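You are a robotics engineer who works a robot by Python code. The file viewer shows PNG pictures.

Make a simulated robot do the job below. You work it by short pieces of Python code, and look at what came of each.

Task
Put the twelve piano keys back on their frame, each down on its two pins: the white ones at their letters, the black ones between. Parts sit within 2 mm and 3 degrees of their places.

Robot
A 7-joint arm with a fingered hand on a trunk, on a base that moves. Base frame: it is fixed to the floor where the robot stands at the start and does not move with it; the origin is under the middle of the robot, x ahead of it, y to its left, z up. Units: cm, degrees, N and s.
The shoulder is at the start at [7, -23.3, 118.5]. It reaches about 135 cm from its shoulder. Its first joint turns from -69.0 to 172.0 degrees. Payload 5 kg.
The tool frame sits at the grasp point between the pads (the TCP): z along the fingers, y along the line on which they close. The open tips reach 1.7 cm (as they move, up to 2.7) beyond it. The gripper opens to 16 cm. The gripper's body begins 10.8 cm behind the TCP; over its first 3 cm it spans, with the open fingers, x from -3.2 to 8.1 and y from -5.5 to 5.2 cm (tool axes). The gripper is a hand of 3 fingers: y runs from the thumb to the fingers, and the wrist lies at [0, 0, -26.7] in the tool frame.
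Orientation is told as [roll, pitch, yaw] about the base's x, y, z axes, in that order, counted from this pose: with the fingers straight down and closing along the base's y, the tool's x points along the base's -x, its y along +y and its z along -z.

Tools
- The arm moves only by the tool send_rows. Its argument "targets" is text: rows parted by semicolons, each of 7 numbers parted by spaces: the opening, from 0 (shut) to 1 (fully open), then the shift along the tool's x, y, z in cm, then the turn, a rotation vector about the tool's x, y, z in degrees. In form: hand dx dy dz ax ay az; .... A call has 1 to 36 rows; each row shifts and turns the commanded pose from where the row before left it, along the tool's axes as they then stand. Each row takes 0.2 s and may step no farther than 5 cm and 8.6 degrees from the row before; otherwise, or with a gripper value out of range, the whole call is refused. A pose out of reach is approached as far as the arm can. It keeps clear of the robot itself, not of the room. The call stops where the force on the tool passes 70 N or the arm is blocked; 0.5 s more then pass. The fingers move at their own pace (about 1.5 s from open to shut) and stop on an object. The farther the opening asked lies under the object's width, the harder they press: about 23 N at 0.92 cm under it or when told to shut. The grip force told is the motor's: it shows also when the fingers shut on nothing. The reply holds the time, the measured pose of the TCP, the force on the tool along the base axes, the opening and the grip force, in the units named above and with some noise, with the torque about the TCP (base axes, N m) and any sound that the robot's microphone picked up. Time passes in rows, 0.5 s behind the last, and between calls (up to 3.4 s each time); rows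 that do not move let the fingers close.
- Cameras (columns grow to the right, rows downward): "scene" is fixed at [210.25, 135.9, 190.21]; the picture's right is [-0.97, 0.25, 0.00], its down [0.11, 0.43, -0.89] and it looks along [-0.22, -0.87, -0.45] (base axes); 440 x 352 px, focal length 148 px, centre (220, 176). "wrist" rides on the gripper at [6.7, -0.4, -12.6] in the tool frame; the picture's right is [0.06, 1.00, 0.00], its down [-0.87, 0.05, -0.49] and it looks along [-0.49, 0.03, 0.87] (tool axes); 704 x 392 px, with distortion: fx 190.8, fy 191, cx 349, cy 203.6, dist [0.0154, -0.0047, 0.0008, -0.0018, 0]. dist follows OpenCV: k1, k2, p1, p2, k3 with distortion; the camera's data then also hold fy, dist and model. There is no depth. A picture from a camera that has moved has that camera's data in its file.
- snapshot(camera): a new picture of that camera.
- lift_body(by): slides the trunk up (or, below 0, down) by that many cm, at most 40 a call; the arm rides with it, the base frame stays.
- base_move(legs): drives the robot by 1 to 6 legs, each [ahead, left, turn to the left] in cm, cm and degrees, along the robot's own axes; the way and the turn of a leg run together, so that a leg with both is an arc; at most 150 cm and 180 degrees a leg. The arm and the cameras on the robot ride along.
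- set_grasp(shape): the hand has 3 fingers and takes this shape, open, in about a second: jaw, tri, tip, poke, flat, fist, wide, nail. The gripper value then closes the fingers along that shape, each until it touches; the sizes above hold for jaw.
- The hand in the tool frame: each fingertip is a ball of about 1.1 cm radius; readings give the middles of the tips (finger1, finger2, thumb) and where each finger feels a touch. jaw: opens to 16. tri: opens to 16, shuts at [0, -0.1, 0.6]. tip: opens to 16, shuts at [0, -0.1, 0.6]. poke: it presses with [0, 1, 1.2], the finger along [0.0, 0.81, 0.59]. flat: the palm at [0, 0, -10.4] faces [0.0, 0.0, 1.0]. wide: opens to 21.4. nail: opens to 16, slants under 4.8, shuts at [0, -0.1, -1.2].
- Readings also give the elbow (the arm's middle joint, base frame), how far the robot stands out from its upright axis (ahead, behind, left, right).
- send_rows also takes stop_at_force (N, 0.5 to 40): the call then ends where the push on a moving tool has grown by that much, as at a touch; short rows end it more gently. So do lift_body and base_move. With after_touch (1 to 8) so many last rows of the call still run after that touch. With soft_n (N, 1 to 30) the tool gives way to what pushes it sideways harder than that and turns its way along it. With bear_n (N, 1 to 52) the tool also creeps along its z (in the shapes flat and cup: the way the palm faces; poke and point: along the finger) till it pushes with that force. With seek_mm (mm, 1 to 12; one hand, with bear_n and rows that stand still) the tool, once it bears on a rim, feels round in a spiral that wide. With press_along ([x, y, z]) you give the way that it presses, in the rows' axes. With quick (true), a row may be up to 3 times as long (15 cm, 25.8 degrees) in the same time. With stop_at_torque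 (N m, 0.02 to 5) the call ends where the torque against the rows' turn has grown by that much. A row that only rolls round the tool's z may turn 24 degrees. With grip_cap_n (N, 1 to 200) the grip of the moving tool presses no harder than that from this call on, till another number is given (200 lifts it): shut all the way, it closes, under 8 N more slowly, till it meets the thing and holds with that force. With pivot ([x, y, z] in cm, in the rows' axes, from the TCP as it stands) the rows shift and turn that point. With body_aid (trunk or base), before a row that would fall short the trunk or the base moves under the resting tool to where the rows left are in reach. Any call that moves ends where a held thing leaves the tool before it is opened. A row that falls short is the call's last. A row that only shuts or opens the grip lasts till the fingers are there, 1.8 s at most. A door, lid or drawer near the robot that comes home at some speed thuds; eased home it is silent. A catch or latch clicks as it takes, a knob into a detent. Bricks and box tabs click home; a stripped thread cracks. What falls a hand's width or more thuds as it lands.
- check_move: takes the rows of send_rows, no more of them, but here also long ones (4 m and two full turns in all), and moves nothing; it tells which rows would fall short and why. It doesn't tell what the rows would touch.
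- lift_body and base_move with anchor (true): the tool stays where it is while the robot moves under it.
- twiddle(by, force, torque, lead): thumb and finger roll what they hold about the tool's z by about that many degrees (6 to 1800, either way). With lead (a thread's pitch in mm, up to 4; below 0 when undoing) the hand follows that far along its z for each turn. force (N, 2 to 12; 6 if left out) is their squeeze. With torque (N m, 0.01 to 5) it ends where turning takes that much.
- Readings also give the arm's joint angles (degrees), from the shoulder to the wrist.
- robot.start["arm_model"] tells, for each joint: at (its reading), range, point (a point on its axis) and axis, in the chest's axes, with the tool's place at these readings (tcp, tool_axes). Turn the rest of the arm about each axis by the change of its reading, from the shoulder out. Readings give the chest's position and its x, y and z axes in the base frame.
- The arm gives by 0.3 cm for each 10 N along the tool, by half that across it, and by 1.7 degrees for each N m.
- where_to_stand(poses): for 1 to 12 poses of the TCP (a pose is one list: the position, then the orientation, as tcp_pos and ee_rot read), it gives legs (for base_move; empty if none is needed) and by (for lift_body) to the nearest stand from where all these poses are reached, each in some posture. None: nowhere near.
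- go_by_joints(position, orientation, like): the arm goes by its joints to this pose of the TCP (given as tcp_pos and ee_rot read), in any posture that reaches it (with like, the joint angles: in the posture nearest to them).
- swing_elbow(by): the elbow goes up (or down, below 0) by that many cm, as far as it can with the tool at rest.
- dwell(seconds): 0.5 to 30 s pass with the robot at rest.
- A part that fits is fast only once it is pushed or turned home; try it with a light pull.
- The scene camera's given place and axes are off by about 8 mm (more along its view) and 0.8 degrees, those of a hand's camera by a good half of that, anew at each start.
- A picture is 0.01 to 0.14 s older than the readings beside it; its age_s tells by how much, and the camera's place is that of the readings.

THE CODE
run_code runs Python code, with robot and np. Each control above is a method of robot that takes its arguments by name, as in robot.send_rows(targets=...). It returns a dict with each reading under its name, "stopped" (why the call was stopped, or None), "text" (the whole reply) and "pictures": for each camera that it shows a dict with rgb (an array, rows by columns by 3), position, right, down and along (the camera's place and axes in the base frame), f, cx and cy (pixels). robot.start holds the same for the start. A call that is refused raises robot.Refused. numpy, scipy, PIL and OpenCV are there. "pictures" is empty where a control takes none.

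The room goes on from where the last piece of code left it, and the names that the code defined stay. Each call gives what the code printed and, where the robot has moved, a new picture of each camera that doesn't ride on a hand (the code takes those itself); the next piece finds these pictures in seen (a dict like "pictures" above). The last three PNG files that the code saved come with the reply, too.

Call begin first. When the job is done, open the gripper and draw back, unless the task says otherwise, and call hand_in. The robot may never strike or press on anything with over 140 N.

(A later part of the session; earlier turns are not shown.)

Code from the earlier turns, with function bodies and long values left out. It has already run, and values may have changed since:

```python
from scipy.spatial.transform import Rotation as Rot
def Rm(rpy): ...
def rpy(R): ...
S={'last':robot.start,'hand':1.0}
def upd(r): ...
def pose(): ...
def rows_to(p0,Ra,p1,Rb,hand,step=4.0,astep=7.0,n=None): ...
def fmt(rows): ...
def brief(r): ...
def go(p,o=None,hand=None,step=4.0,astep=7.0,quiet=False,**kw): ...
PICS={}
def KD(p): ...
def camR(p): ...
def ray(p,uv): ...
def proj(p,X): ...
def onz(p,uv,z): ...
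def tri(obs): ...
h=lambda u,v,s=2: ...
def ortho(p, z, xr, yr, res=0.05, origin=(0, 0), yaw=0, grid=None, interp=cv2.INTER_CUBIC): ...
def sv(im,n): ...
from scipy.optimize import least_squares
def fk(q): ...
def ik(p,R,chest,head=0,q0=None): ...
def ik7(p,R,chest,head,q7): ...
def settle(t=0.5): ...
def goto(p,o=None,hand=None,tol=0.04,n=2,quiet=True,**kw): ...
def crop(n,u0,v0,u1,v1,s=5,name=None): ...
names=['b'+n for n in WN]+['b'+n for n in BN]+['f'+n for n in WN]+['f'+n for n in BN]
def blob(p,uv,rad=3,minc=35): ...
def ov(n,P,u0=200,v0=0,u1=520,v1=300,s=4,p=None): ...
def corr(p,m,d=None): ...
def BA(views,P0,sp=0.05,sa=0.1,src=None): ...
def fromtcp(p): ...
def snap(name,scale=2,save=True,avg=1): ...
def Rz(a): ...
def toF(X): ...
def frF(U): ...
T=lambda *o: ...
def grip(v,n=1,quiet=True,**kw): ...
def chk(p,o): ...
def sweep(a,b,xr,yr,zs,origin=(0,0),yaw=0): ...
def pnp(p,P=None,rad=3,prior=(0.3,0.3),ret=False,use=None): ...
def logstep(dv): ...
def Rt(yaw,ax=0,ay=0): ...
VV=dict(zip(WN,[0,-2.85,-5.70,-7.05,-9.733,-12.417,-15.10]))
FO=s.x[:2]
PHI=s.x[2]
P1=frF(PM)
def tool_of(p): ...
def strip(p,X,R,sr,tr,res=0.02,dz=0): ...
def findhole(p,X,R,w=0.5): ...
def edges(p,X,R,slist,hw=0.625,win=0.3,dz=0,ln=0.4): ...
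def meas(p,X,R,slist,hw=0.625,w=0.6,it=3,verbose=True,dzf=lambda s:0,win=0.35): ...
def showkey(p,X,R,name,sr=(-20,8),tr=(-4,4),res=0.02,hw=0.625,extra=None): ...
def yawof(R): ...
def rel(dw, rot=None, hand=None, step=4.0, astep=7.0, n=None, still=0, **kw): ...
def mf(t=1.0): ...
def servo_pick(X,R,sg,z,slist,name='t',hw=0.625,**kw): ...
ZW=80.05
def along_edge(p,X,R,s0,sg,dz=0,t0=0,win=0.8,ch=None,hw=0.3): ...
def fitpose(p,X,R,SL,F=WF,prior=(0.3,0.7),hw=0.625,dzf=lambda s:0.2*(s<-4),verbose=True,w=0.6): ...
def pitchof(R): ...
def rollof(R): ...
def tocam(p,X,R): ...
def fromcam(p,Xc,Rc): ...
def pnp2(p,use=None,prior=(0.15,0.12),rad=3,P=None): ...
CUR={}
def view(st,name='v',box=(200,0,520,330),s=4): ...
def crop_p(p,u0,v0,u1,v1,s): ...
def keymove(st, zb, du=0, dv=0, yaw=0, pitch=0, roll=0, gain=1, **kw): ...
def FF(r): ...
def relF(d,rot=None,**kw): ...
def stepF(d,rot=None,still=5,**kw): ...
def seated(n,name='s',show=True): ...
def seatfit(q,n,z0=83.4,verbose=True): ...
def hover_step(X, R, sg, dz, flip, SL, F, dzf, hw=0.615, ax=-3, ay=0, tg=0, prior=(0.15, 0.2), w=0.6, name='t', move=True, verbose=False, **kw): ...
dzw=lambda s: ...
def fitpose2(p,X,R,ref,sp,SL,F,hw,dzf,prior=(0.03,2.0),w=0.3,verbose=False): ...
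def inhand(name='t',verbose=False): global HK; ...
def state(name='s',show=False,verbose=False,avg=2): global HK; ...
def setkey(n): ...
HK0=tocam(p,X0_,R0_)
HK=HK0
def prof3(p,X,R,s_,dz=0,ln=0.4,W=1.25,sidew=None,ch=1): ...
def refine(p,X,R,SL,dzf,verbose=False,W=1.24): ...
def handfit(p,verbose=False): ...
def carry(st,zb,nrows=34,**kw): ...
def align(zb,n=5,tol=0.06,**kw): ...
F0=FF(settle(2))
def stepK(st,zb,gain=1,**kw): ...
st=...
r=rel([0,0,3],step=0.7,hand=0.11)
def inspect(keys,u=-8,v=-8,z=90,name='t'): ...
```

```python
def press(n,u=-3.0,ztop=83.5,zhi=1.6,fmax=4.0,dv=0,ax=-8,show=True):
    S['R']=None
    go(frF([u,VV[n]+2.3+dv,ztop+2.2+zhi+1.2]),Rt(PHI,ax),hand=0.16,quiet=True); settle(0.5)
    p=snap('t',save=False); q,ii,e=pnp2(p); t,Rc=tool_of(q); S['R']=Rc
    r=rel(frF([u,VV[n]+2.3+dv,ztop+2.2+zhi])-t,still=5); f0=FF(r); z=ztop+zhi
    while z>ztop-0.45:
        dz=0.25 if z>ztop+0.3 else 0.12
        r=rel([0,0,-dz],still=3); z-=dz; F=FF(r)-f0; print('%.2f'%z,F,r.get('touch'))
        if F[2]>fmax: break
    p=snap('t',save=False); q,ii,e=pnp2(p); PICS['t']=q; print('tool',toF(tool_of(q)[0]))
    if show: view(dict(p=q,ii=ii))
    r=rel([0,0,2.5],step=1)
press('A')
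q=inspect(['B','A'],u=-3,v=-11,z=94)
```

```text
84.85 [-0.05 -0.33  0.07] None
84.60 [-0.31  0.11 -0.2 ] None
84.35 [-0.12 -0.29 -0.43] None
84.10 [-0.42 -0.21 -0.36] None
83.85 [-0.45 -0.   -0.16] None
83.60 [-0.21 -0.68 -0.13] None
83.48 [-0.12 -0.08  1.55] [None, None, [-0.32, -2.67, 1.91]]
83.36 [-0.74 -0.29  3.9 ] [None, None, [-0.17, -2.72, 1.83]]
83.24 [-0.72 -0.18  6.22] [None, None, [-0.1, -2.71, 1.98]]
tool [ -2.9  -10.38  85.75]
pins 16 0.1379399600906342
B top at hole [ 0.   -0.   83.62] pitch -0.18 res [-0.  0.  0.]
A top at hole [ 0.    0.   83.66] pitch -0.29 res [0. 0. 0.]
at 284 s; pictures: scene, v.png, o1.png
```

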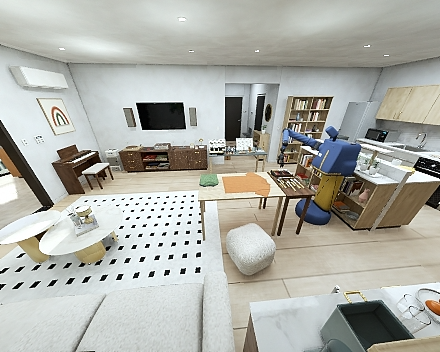

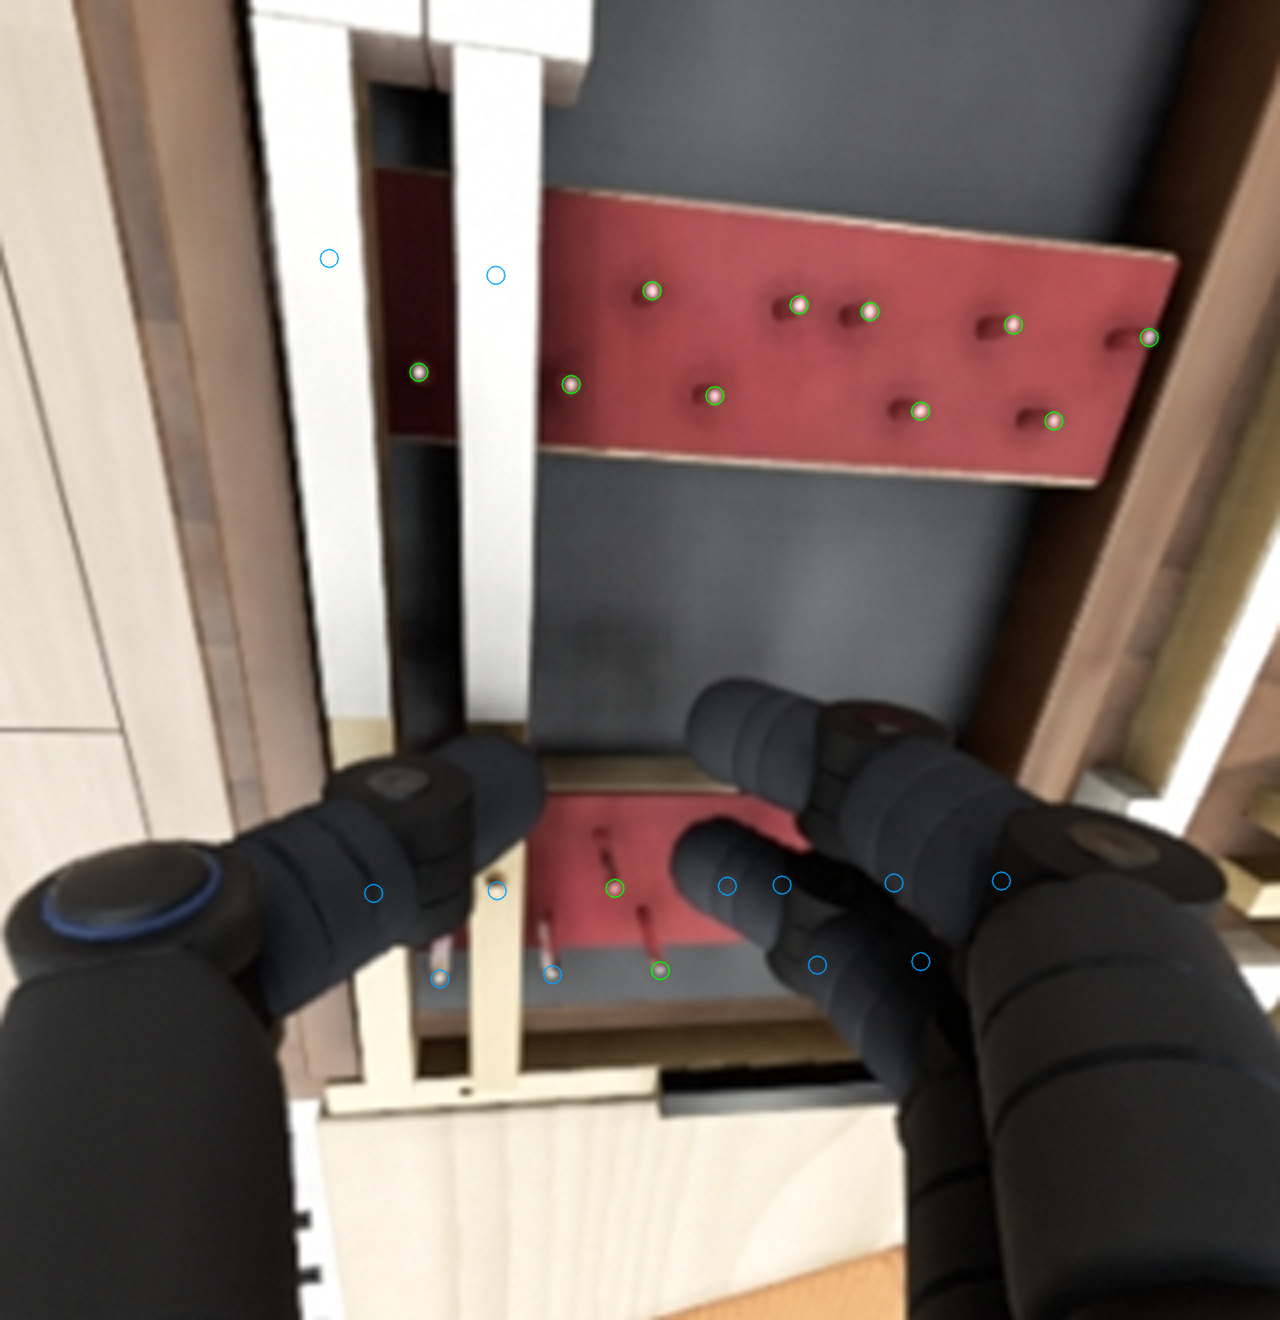

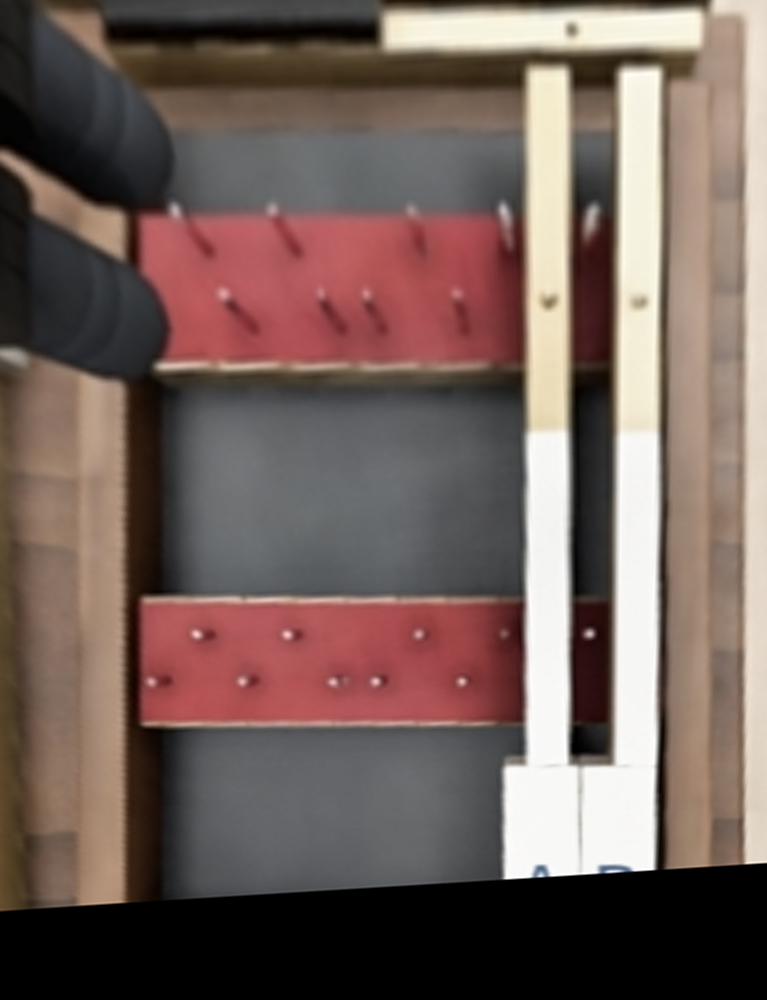

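```python
def approach(n,xy,yaw,z=87,hand=0.16,tyaw=None):
    setkey(n); S['R']=None; R=Rz(yaw); X=np.r_[xy,ZW]
    p0,_=pose()
    if p0[2]<89: go([p0[0],p0[1],90],None,quiet=True)
    tp=X+CUR['sg']*R[:,0]
    goyaw([tp[0],tp[1],90],yaw if tyaw is None else tyaw,hand); go([tp[0],tp[1],z],None,quiet=True); settle(0.5)
    p=snap('t',save=False,avg=2); X,R=meas(p,X,R,CUR['SL'],CUR['hw'],w=0.8,dzf=CUR['dzf'],verbose=False); print(X,yawof(R))
    showkey(p,X,R,'k',sr=(-10,10),tr=(-6,6),res=0.02)
    return X,R
def goyaw(p,yaw,hand,ax=-3):
    # yaw is given unwrapped; J7 is about 65 at yaw 0 and falls as yaw grows
    p0,Ra=pose(); y0=rpy(Ra)[2]; j7=S['last']['joint angles'][6]
    y0=min((y0+k*360 for k in (-1,0,1)),key=lambda y:abs(80-y-j7))
    k=int(np.ceil(abs(yaw-y0)/120)) or 1
    for i in range(1,k+1):
        r=go(p0+(np.array(p)-p0)*i/k,Rt(y0+(yaw-y0)*i/k,ax),hand=hand,quiet=True)
        if r['stopped'] or 'out of reach' in r['text']: print(r['text']); raise Exception('goyaw')
def descend(X,R,dz=0.2,tg=0,flip=False):
    a=(CUR['sg'],);k=(flip,CUR['SL'],CUR['F'],CUR['dzf'],CUR['hw'])
    X,R=hover_step(X,R,CUR['sg'],dz+3.2,*k,tg=tg,step=1.5,w=0.4)
    X,R=hover_step(X,R,CUR['sg'],dz+2.2,*k,tg=tg,w=0.4)
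    X,R=hover_step(X,R,CUR['sg'],dz,*k,tg=tg,step=0.4,stop_at_force=4,w=0.4)
    X,R=hover_step(X,R,CUR['sg'],dz,*k,tg=tg,w=0.4)
    X,R=hover_step(X,R,CUR['sg'],dz,*k,tg=tg,move=False,w=0.4)
    brief(S['last']); print(S['last'].get('touch')); return X,R
def take(X,R,cap=15):
    global HK,HK0
    HK0=HK=tocam(PICS['t'],X,R)
    r=grip(0.0,3,grip_cap_n=cap); r=settle(0.5); st=inhand()
    r=rel([0,0,1.5],step=0.3,still=3); st=inhand(verbose=True); brief(r); return st
X,R=approach('G',(57.1,-15.2),81)
X,R=descend(X,R); snap('g0');
```

```text
[ 56.87 -15.06  80.05] 80.39232642856828
key [ 56.87 -15.06  80.05] yaw 80.38 pitch -0.00 move(key axes) [ 0.07  0.17 -3.49] turn [ 0.28 -0.22 -0.62]
key [ 56.91 -15.17  80.  ] yaw 80.32 pitch 0.03 move(key axes) [-0.07 -0.16 -1.1 ] turn [-0.31 -0.   -0.12]
key [ 56.91 -14.9   79.99] yaw 80.31 pitch -0.01 move(key axes) [-0.03  0.04 -2.25] turn [0.04 0.03 0.25]
key [ 56.9  -14.98  80.06] yaw 80.38 pitch -0.01 move(key axes) [ 0.08 -0.07  0.15] turn [ 0.07 -0.04  0.22]
key [ 56.98 -15.07  80.05] yaw 80.37 pitch -0.04 move(key axes) [ 0.01 -0.07  0.05] turn [ 0.1  -0.11 -0.34]
t 294.5 pos [57.72, -9.93, 80.15] rot [3.0, 0.0, 80.6] F [-0.3, -0.2, -0.1] M [0.03, -0.01, -0.01] w 2.65 g 0.1 stop None
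None
at 295 s; pictures: scene, k.png, g0.png
```

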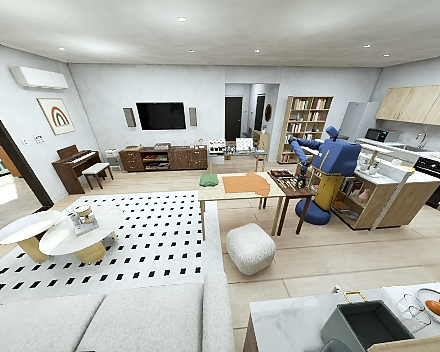

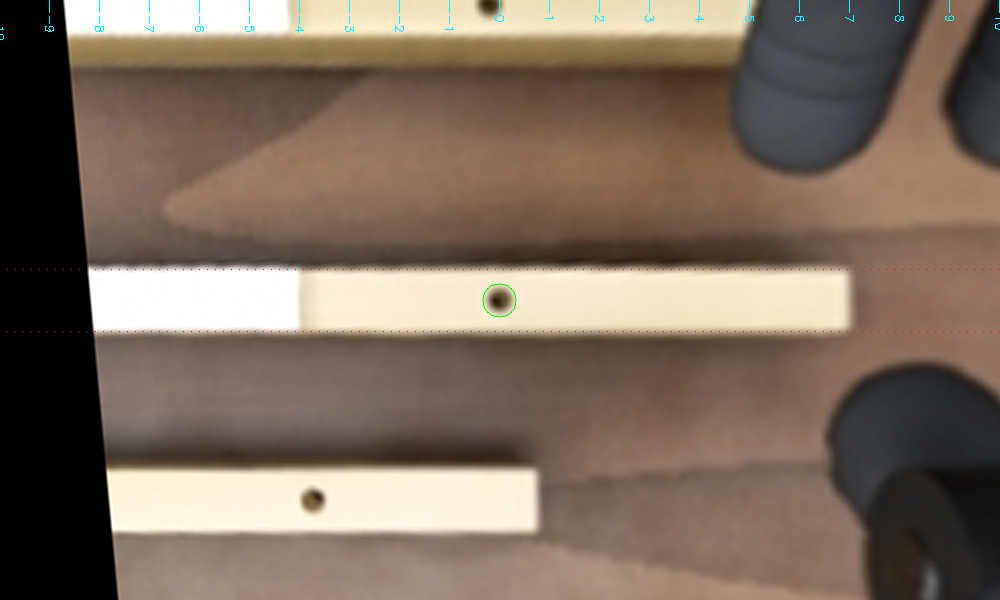

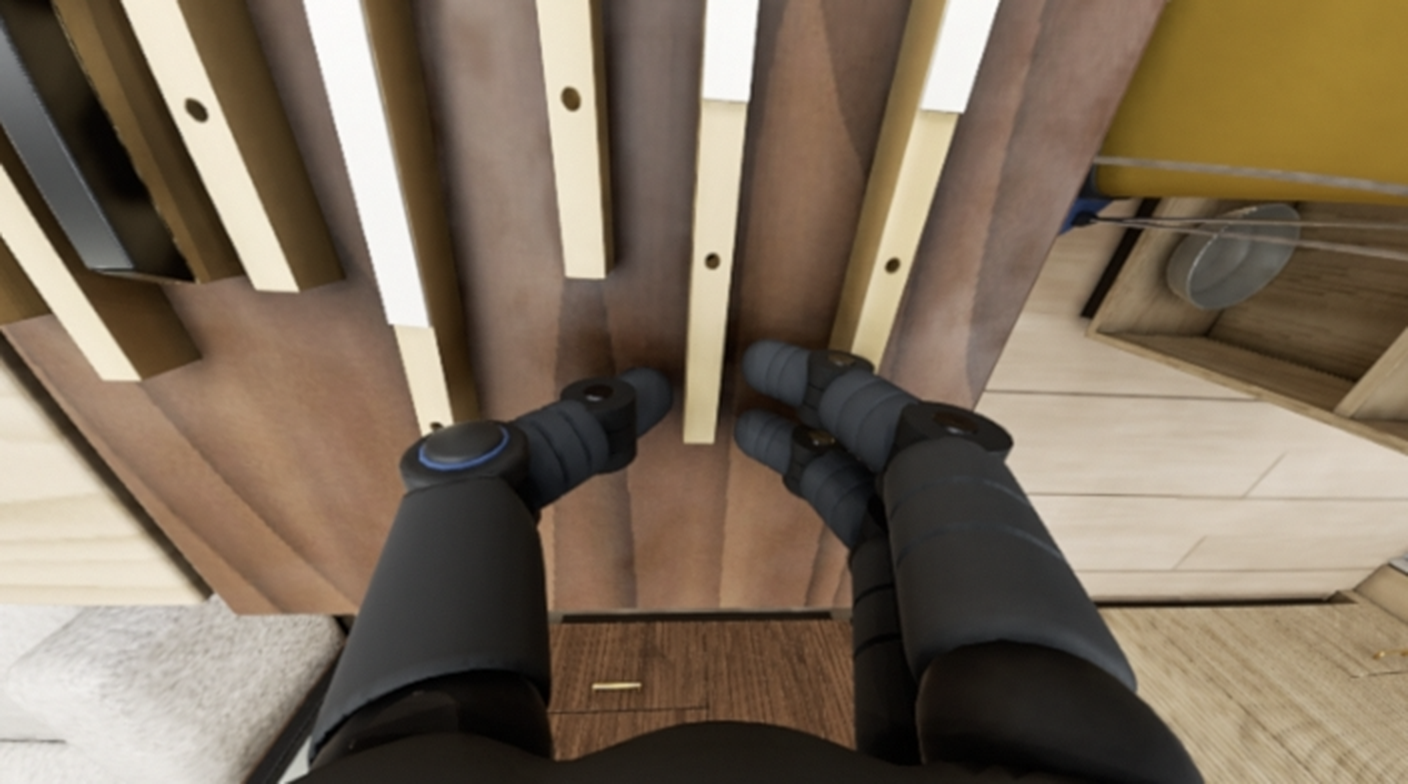

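```python
def pnp2(p,use=None,prior=(0.1,0.1),rad=3,P=None):
    P=P1 if P is None else P
    use=CUR.get('free') if use is None else use
    q=p; d_=np.zeros(6)
    for it in range(2):
        g=proj(q,P); ob={i:b for i,b in ((i,blob(p,u,rad=rad if it==0 else 2)) for i,u in enumerate(g) if use is None or i in use) if b is not None}
        if it==1: ob={i:b for i,b in ob.items() if np.linalg.norm(b-g[i])<0.7}
        ii=list(ob); U=np.array([ob[i] for i in ii])
        if len(ii)<1: q=dict(p); q['d']=np.zeros(6); return q,ii,9
        f=lambda d:np.r_[((proj(corr(p,np.zeros(6),d),P[ii])-U)/0.2).ravel(),d[:3]/prior[0],d[3:]/prior[1]]
        s=least_squares(f,d_,loss='soft_l1',f_scale=1.5); d_=s.x; q=corr(p,np.zeros(6),d_)
    q['d']=d_; DLOG.append((len(ii),*d_))
    return q,ii,0.2*np.sqrt(np.mean(s.fun[:-6]**2))
DLOG=[]
DONE=['B','A']
def setfree(n): CUR['free']=[i for i,k in enumerate(names) if k[1:] not in DONE+[n]]
def align(zb,n=6,tol=0.055,**kw):
    st=state()
    for i in range(n):
        e=max(abs(st['b'][0]-kw.get('du',0)),abs(st['b'][1]-kw.get('dv',0)))
        if e<tol and abs(st['yaw']-kw.get('yaw',0))<0.22 and abs(st['b'][2]-zb)<0.15 and abs(st['pitch']-kw.get('pitch',0))<0.5 and abs(st['roll'])<0.6: break
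        big=abs(st['b'][2]-zb)>0.3
        r=keymove(st,zb,step=0.5,gain=0.9 if big else 0.55,**kw); st=state()
    return st
setfree('G')
st=take(X,R)
r=rel([0,0,7.5],step=1.0,still=2); st=inhand()
carry(st,86.8); settle(0.5); st=state()
r=keymove(st,85.2,yaw=-0.4,pitch=1,step=0.5)
st=align(84.45,yaw=-0.4,pitch=1); view(st); print(np.array(DLOG))
```

```text
t 296.6 hole in tool [5.24 0.02 0.12] yaw 180.12 pitch -0.46 w 0.95 [[1.48, 0.47, 0.48], [-1.49, 0.5, 0.59], [-0.03, -0.71, 0.47]]
refine [ 0.01  0.01  0.    0.   -0.    0.   -0.01 -0.01] a 0.006 dyaw 0.17 droll -0.31 [0.55 0.47 0.46 0.36 0.32 0.55 0.45 0.44]
t 298.3 hole in tool [5.24 0.04 0.18] yaw 179.71 pitch 0.28 w 0.94 [[1.48, 0.52, 0.53], [-1.51, 0.43, 0.64], [0.02, -0.79, 0.59]]
t 298.3 pos [57.62, -9.8, 81.77] rot [3.1, 0.0, 80.6] F [-0.6, -0.6, -1.5] M [0.02, -0.02, 0.0] w 0.94 g 15.0 stop None
t 300.4 hole in tool [5.24 0.04 0.17] yaw 179.62 pitch 0.25 w 0.94 [[1.48, 0.5, 0.51], [-1.47, 0.54, 0.57], [-0.03, -0.77, 0.49]]
t 308.5 pos [66.92, -60.2, 89.12] rot [3.3, -0.1, -8.8] F [-0.6, -0.4, 0.1] M [-0.03, -0.02, 0.0] w 0.88 g 14.9 stop None
hole [-0.09 -0.43 86.8 ] front [-0.35 86.42] yaw -0.38 pitch 1.89 roll -1.61 | pins 8 0.21 | in grip [-0.    0.21 -0.16] [-1.76 -0.74]
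hole [ 0.05 -0.07 85.04] front [ 0.   84.81] yaw -0.35 pitch 1.14 roll -0.08 | pins 8 0.22 | in grip [-0.    0.15 -0.17] [-1.85 -0.34]
hole [-0.    0.16 84.55] front [ 0.23 84.38] yaw -0.37 pitch 0.86 roll 0.22 | pins 8 0.24 | in grip [-0.    0.16 -0.19] [-2.07 -0.29]
hole [-0.02  0.08 84.59] front [ 0.15 84.48] yaw -0.33 pitch 0.56 roll 0.26 | pins 8 0.21 | in grip [-0.01  0.15 -0.17] [-1.81 -0.3 ]
hole [ 0.04  0.02 84.45] front [ 0.09 84.2 ] yaw -0.36 pitch 1.23 roll 0.13 | pins 7 0.17 | in grip [-0.    0.15 -0.18] [-1.91 -0.34]
[[ 8.   -0.04  0.   -0.08 -0.09  0.02  0.1 ]
 [ 8.    0.   -0.09 -0.09 -0.19  0.01  0.06]
 [ 8.   -0.04 -0.15 -0.03 -0.21  0.02  0.05]
 [ 8.    0.04 -0.02 -0.08 -0.09  0.01  0.07]
 [ 7.   -0.   -0.06 -0.08 -0.07  0.01  0.11]]
at 313 s; pictures: scene, v.png
```

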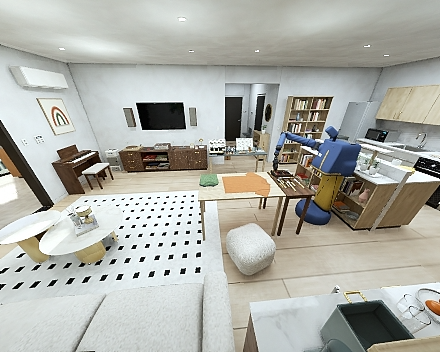

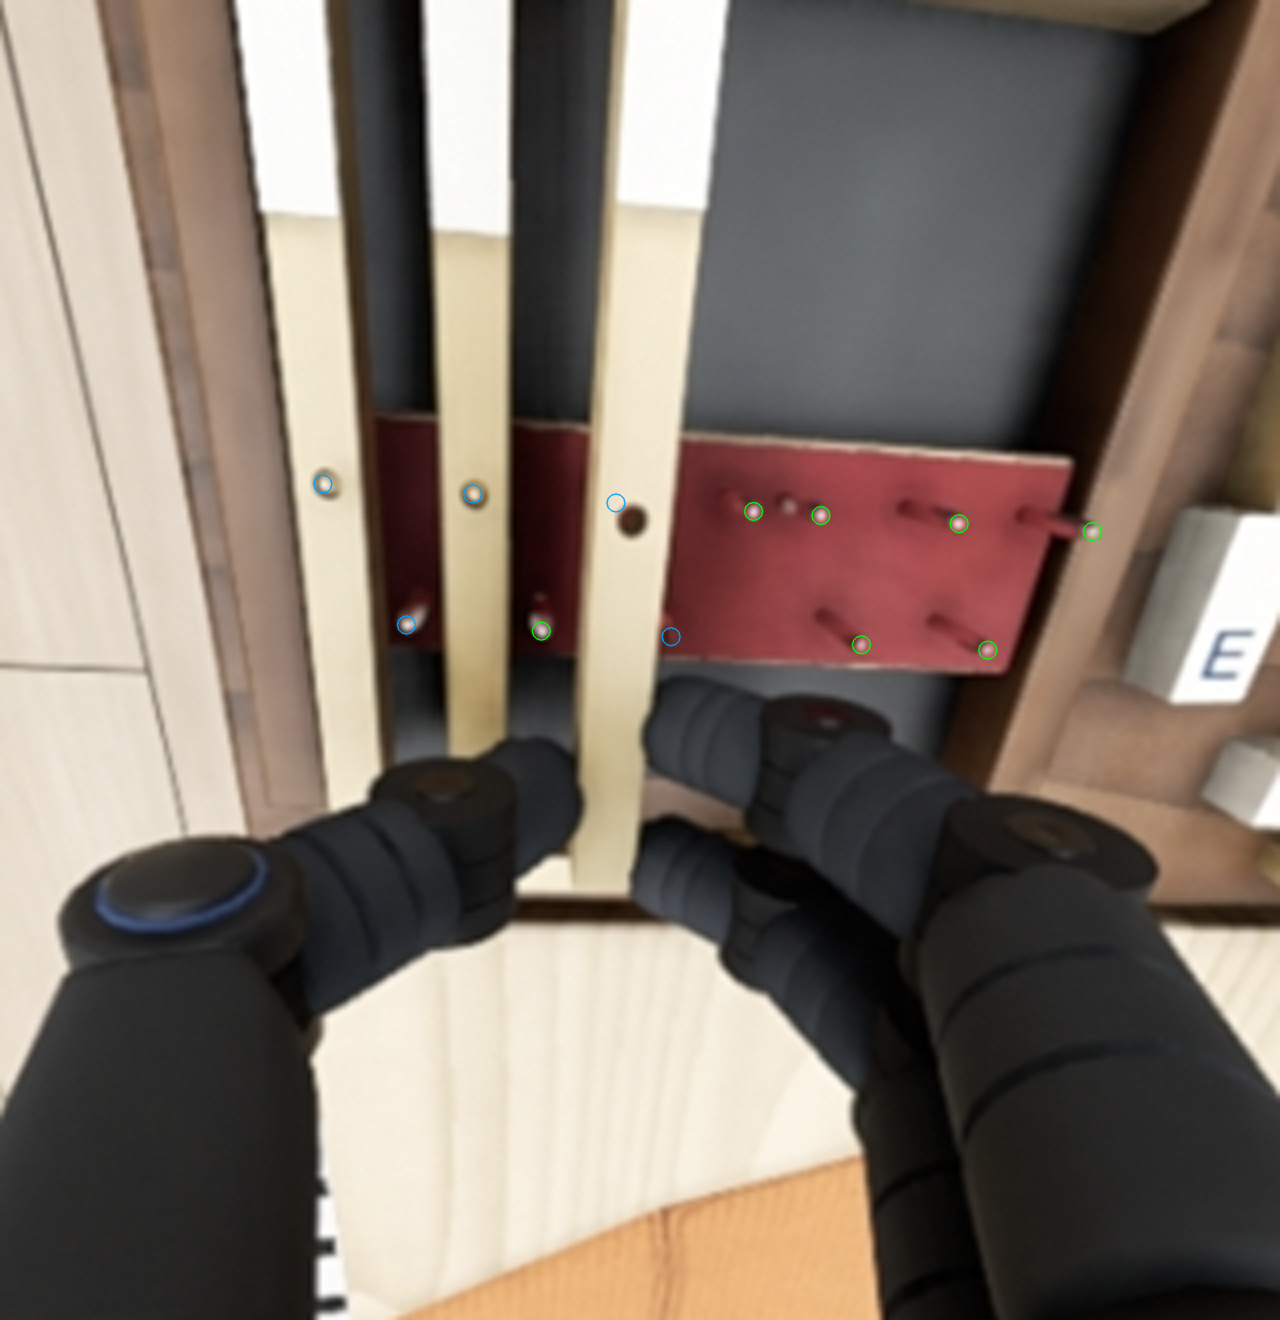

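```python
def ingrip_pitch(): return -np.degrees(Rot.from_matrix(HK0[1].T@HK[1]).as_rotvec())[1]
def trim(st,dz,du=0,dv=0,yaw=0,pitch=0,g=0.45,gp=0.8,F=None):
    Rg=Rz(PHI+st['yaw']+g*(yaw-st['yaw']))@Rot.from_euler('y',-(st['pitch']+gp*(pitch-st['pitch'])),degrees=True).as_matrix()@Rot.from_euler('x',st['roll']*(1-0.3),degrees=True).as_matrix()
    dR=Rg@st['R'].T; B=st['X']-2.05*st['R'][:,2]; dB=np.array([g*(du-st['b'][0]),g*(dv-st['b'][1]),dz])
    if F is not None: dB[:2]+=np.clip(0.04*np.where(np.abs(F[:2])>0.6,F[:2],0),-0.07,0.07)
    tn=B+Rz(PHI)@dB+dR@(st['tool']-B)
    r=rel(tn-st['tool'],np.degrees(Rot.from_matrix(dR).as_rotvec()),still=5,step=0.12,astep=0.4); F=FF(r)-F0
    print('F',F,[t for t in (r.get('touch') or []) if t and t[2]>1.0] or '',r['stopped'] or '',end=' ')
    return state(avg=1),F
def insert(st,zend=82.85,y0=-0.4,p1=3.0,maxn=16):
    global F0
    F0=FF(settle(2)); F=None; ip0=ingrip_pitch()
    for i in range(maxn):
        z=st['b'][2]
        if z<zend+0.06: return st,True
        zn=max(z-0.2,zend)
        yaw=np.interp(zn,[83.3,83.7],[0,y0]); pit=np.interp(zn,[83.15,83.7],[p1,1.0])
        st,F=trim(st,zn-z,yaw=yaw,pitch=pit,F=F)
        if F[2]>1.3 or np.abs(F[:2]).max()>3 or ingrip_pitch()<ip0-1.1: print('HALT'); return st,False
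    return st,False
st,ok=insert(st); view(st); print(ok)
```

```text
F [ 0.25 -0.41 -0.02]   hole [-0.04 -0.11 84.35] front [-0.18 84.28] yaw 0.34 pitch 0.36 roll -0.36 | pins 8 0.17 | in grip [ 0.    0.1  -0.09] [-1.01  0.32]
F [-0.11 -0.3   0.24]   hole [-0.04 -0.06 84.27] front [-0.02 84.18] yaw -0.19 pitch 0.48 roll -0.23 | pins 7 0.19 | in grip [ 0.    0.1  -0.11] [-1.14  0.32]
F [-0.    0.07  0.06]   hole [ 0.04 -0.   83.88] front [ 0.03 83.63] yaw -0.13 pitch 1.25 roll -0.11 | pins 7 0.12 | in grip [ 0.    0.1  -0.13] [-1.36  0.34]
F [ 0.09 -0.13 -0.12]   hole [ 0.03 -0.11 83.71] front [-0.05 83.53] yaw -0.29 pitch 0.89 roll -0.28 | pins 8 0.17 | in grip [ 0.   0.1 -0.1] [-1.05  0.21]
F [-0.63 -0.47  0.26]   hole [ 0.04 -0.03 83.65] front [-0.12 83.54] yaw 0.45 pitch 0.57 roll 0.04 | pins 8 0.21 | in grip [ 0.    0.04 -0.03] [-0.3   0.92]
HALT
False
at 323 s; pictures: scene, v.png
```

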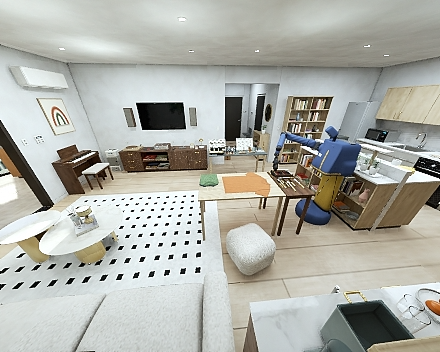

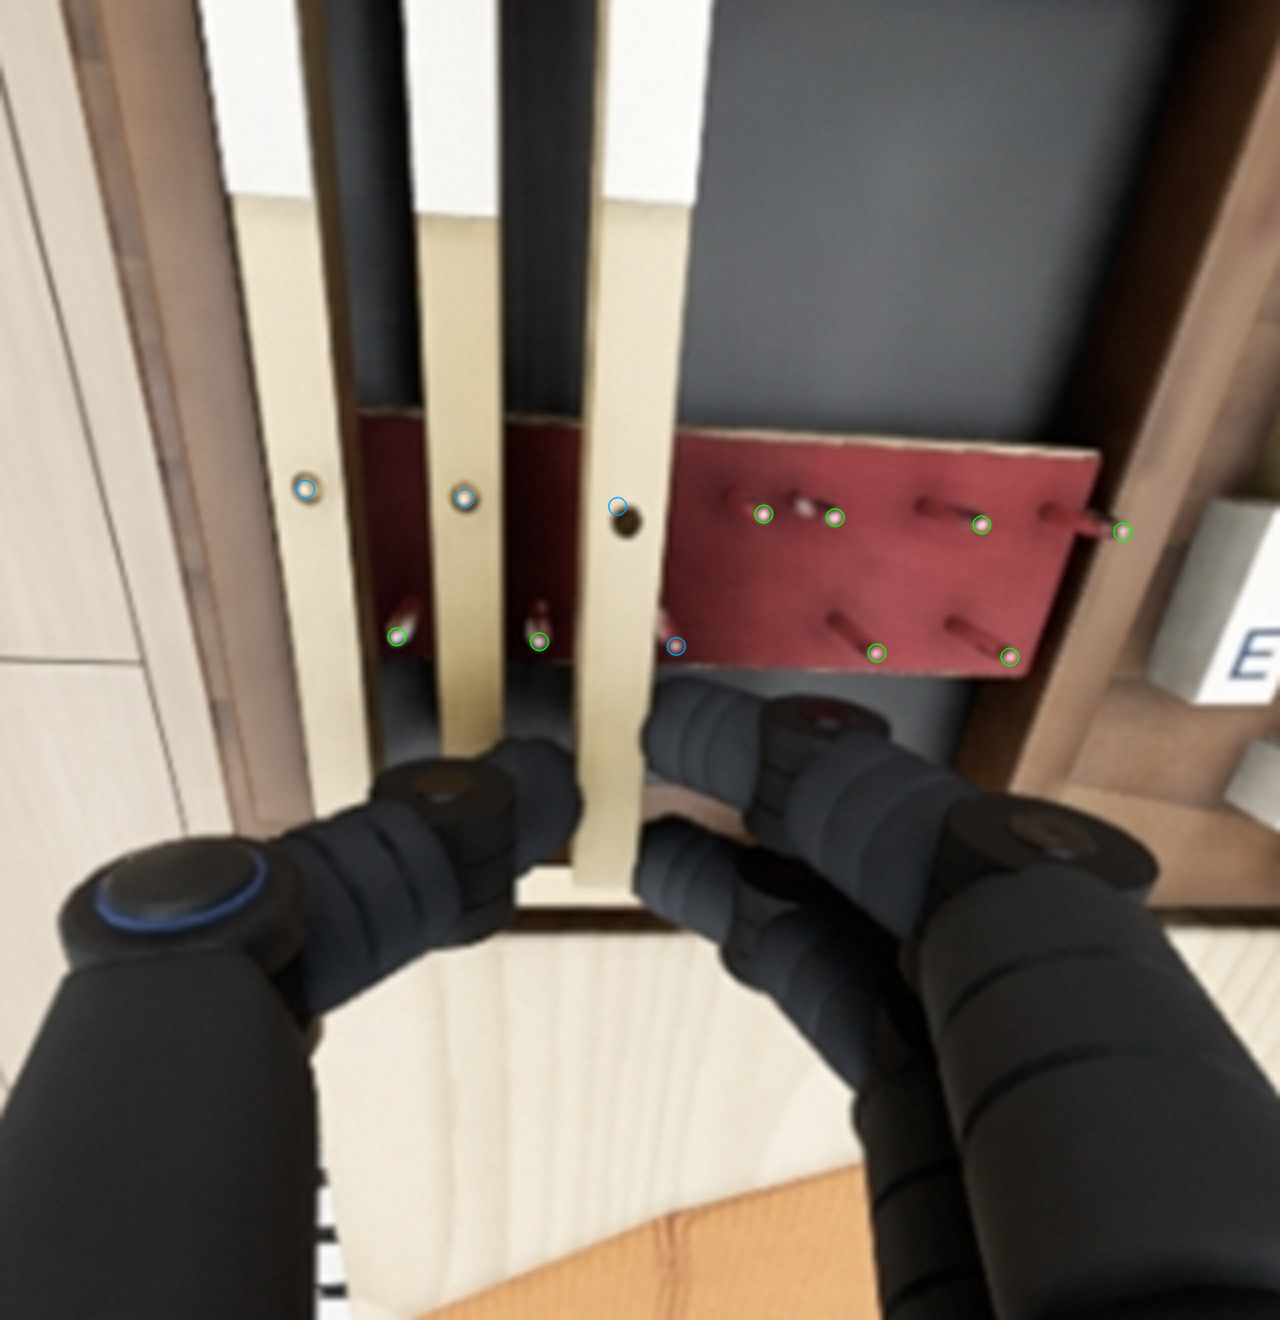

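```python
st,F=trim(st,0.05,yaw=-0.8,pitch=st['pitch'],g=0.7,F=np.array([-0.7,-0.7,0]))
st,F=trim(st,0.0,yaw=-0.8,pitch=st['pitch'],g=0.5,F=F)
st,F=trim(st,-0.15,yaw=-0.8,pitch=1.8,g=0.4,F=F)
st,F=trim(st,-0.1,yaw=-0.5,pitch=2.5,g=0.4,F=F)
```

```text
F [-0.03 -0.15 -0.08]   hole [-0.01 -0.1  83.7 ] front [ 0.05 83.42] yaw -0.76 pitch 1.42 roll -0.50 | pins 8 0.23 | in grip [ 0.01  0.07 -0.09] [-0.95  0.65]
F [0.25 0.08 0.16]   hole [-0.07  0.04 83.68] front [ 0.23 83.39] yaw -0.96 pitch 1.44 roll 0.33 | pins 6 0.12 | in grip [ 0.    0.07 -0.08] [-0.83  0.6 ]
F [0.12 0.06 0.12]   hole [-0.02 -0.03 83.4 ] front [ 0.21 83.  ] yaw -1.20 pitch 2.00 roll 0.33 | pins 6 0.10 | in grip [ 0.    0.09 -0.1 ] [-1.08  0.37]
F [ 0.19 -0.26  0.18]   hole [-0.04  0.02 83.34] front [ 0.16 82.86] yaw -0.71 pitch 2.41 roll 0.40 | pins 6 0.11 | in grip [ 0.01  0.09 -0.1 ] [-1.02  0.39]
at 329 s; pictures: scene
```

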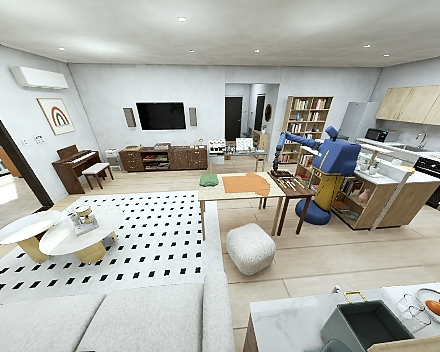

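```python
def finish(st,F,zend=82.85,p1=2.8):
    for i in range(5):
        if abs(st['f'][1])<0.06: break
        st,F=trim(st,np.clip(82.8-st['f'][2],-0.1,0.1),yaw=0,pitch=p1,g=0.55,gp=0.5,F=F)
    ip0=ingrip_pitch()
    for i in range(7):
        z=st['b'][2]
        if z<zend+0.07: return st,True
        st,F=trim(st,max(-0.2,zend-z),yaw=0,pitch=p1,g=0.35,gp=0.4,F=F)
        if F[2]>1.3 or np.abs(F[:2]).max()>3 or ingrip_pitch()<ip0-1.0: print('HALT'); return st,False
    return st,False
st,ok=finish(st,F); view(st); print(ok)
```

```text
F [ 0.02 -0.06 -0.11]   hole [-0.03 -0.   83.37] front [ 0.13 82.84] yaw -0.65 pitch 2.62 roll 0.28 | pins 7 0.14 | in grip [ 0.01  0.09 -0.12] [-1.23  0.38]
F [ 0.39 -0.08 -0.27]   hole [-0.03 -0.03 83.31] front [-0.   82.84] yaw -0.12 pitch 2.30 roll -0.25 | pins 7 0.13 | in grip [ 0.01  0.09 -0.09] [-0.97  0.34]
F [ 0.28 -0.27  0.33]   hole [-0.02  0.01 83.08] front [ 0.  82.5] yaw 0.03 pitch 2.86 roll -0.23 | pins 7 0.16 | in grip [ 0.01  0.08 -0.1 ] [-1.05  0.51]
F [ 0.04 -0.59  0.15]   hole [ 0.    0.01 82.84] front [-0.04 82.18] yaw 0.23 pitch 3.27 roll -0.18 | pins 7 0.08 | in grip [ 0.    0.06 -0.13] [-1.35  0.63]
True
at 335 s; pictures: scene, v.png
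```

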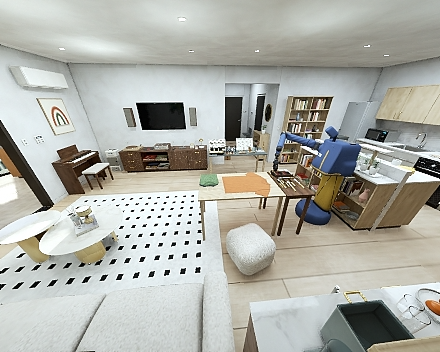

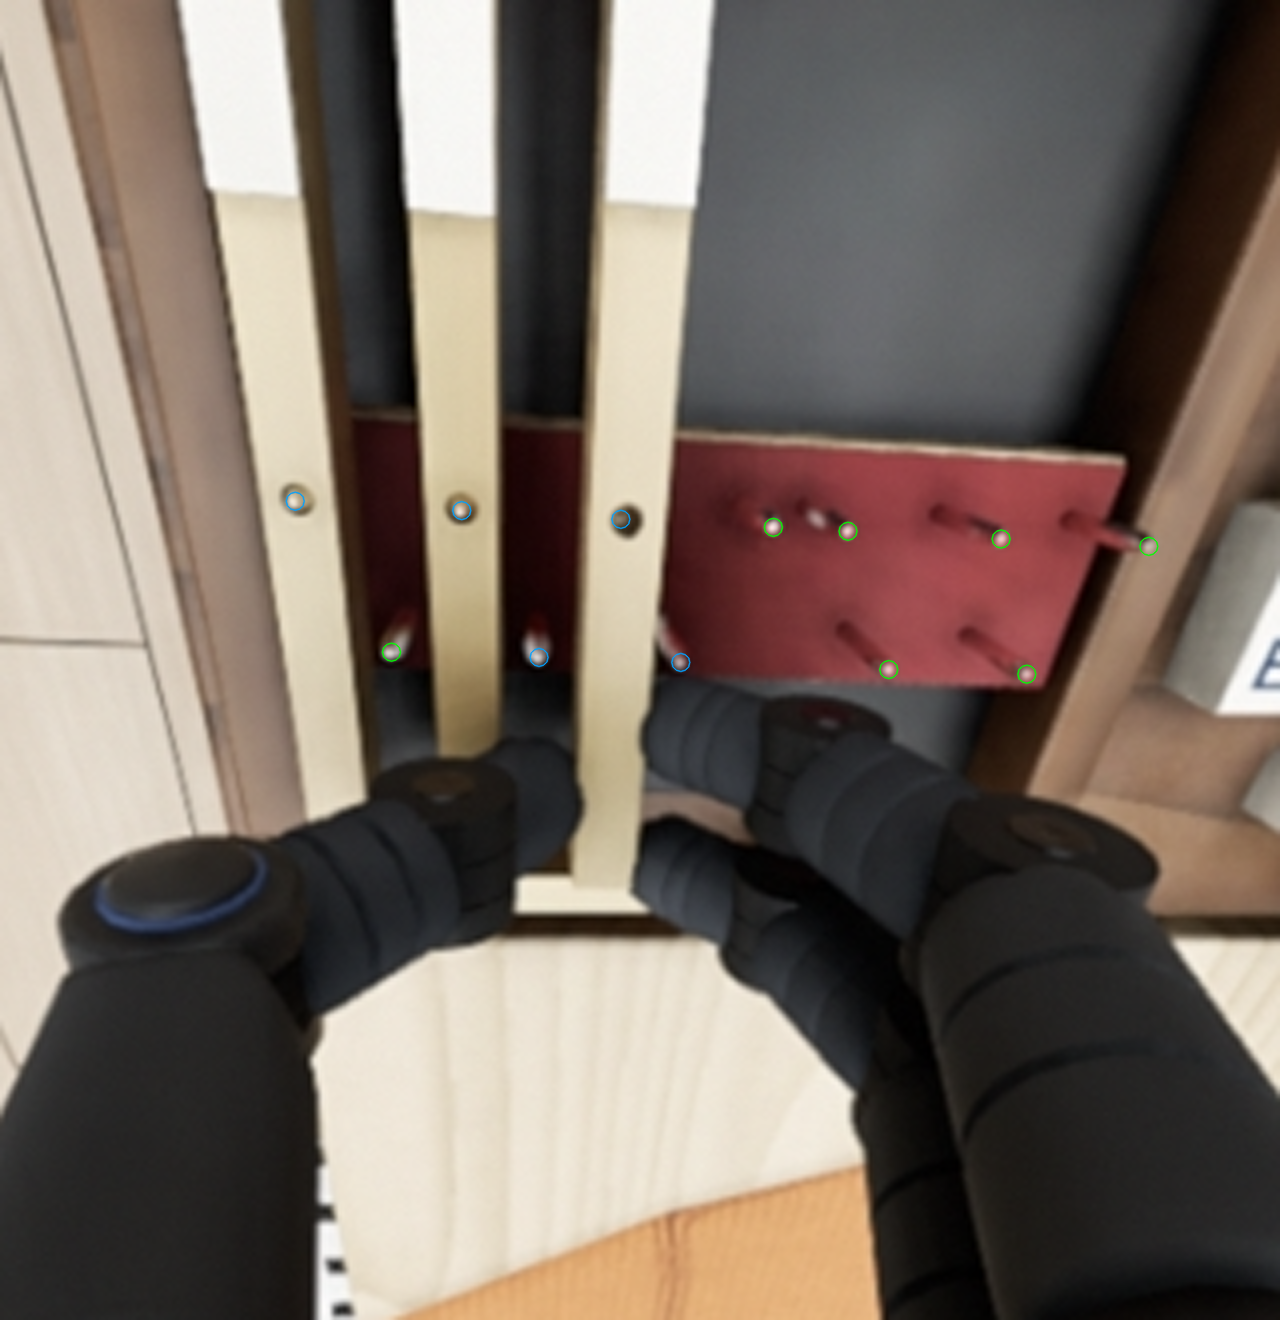

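```python
def release(w=0.105):
    r=grip(w,2); brief(r); print([l for l in r['text'].split('\n') if 'sound' in l or 'hear' in l or 'touch' in l])
    p=snap('rel',save=False)
    r=rel([0,0,1.5],step=0.5); r=rel([0,0,2],step=1,hand=0.16); DONE.append(CUR['n'])
def inspect(keys,u=-6,v=-8,z=95,name='t'):
    S['R']=None; p0,_=pose()
    if p0[2]<88: go([p0[0],p0[1],89],None,quiet=True)
    go(frF([u,v,z]),Rt(PHI),hand=0.8,quiet=True); settle(0.7)
    p=snap(name,save=False,avg=2); q,ii,e=pnp2(p); PICS[name]=q; print('pins',len(ii),e)
    for n in keys: seatfit(q,n)
    sv(ortho(q,83.6,(-22,9),(-19,4),0.03,FO,PHI),'o1'); return q
def press(n,u=-3.0,ztop=83.5,zhi=1.4,fmax=2.5,dv=0,ax=-8,show=False):
    S['R']=None
    go(frF([u,VV[n]+2.4+dv,ztop+2.25+zhi+1.2]),Rt(PHI,ax),hand=0.16,quiet=True); settle(0.5)
    p=snap('t',save=False); q,ii,e=pnp2(p); t,Rc=tool_of(q); S['R']=Rc
    r=rel(frF([u,VV[n]+2.4+dv,ztop+2.25+zhi])-t,still=5); f0=FF(r); z=ztop+zhi; log=[]
    while z>ztop-0.5:
        dz=0.25 if z>ztop+0.3 else 0.12
        r=rel([0,0,-dz],still=3); z-=dz; F=FF(r)-f0; log.append((round(z,2),round(float(F[2]),1)))
        if F[2]>fmax: break
    p=snap('t',save=False); q,ii,e=pnp2(p); PICS['t']=q; print(log,'tool',toF(tool_of(q)[0]),r.get('touch'))
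    if show: view(dict(p=q,ii=ii))
    r=rel([0,0,2.5],step=1)
release(); press('G'); q=inspect(DONE,v=-10)
```

```text
t 336.2 pos [67.26, -59.84, 85.42] rot [4.6, -1.8, -9.6] F [0.9, 1.4, 0.3] M [0.0, 0.0, -0.03] w 1.6 g 0.0 stop None
['touch: [-, -, [0.75, -2.41, 1.48]]']
[(84.65, 0.1), (84.4, 0.1), (84.15, 0.0), (83.9, 0.4), (83.65, 0.3), (83.53, 1.0), (83.41, 3.2)] tool [-3.12 -7.35 85.8 ] [None, None, [-0.14, -2.69, 1.91]]
pins 10 0.15525738672199246
B top at hole [ 0.02 -0.   83.46] pitch 0.34 res [ 0.05 -0.13 -0.09  0.4 ]
A top at hole [ 0.07  0.   83.42] pitch -0.21 res [ 0.14 -0.37 -0.25  1.13]
G top at hole [ 0.06  0.   83.42] pitch -0.01 res [ 0.12 -0.32 -0.21  0.98]
at 350 s; pictures: scene, o1.png
```

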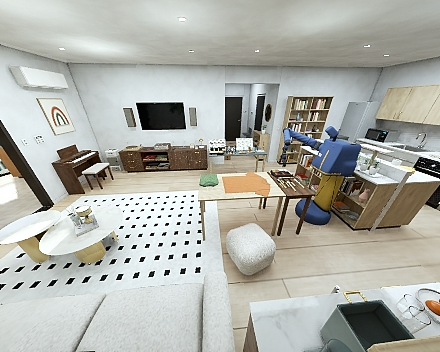

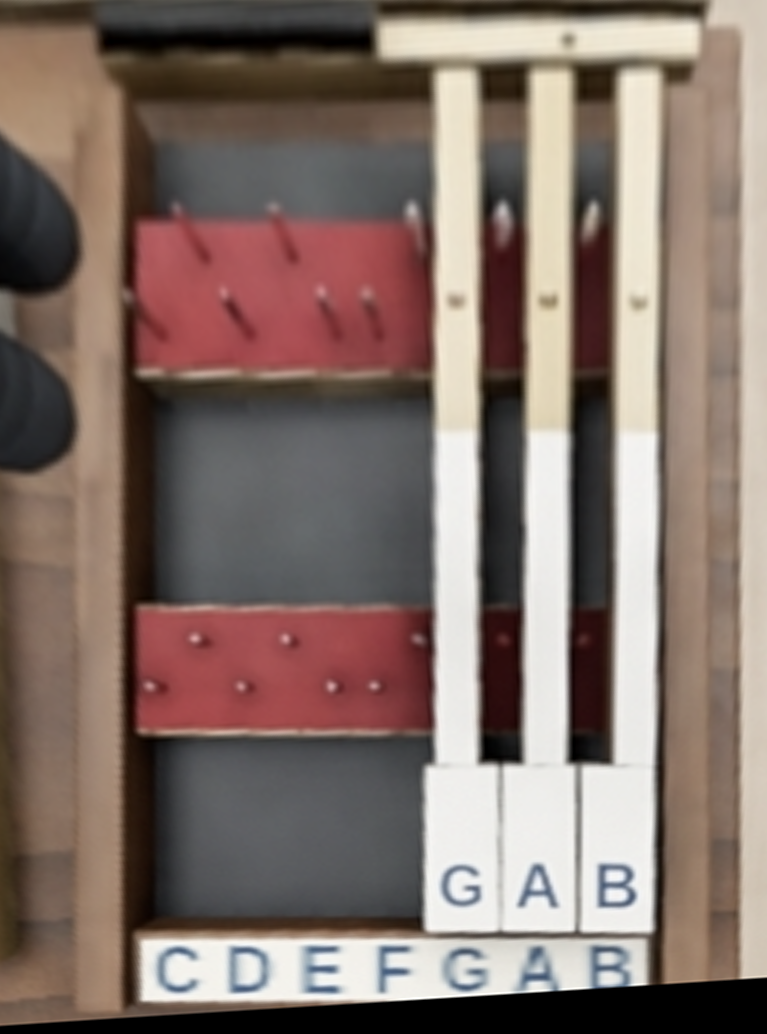

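```python
S['R']=None
goyaw([73,-20,89],81,0.8,ax=0); settle(0.5); snap('f0',avg=2)
go([64,-21,86],Rt(81,0),quiet=True); settle(0.5); snap('f1',avg=2)
go([73,-30,89],Rt(81,0),quiet=True); settle(0.5); snap('f2',avg=2,save=False)
go([59,-22,86],Rt(81,0),quiet=True); settle(0.5); snap('f3',avg=2,save=False)
sv(ortho(PICS['f2'],ZW,(-20,12),(-10,22),0.03,(76.04,-20.41),80.6,grid=2),'o1')
```

```text
at 359 s; pictures: scene, f0.png, f1.png, o1.png
```

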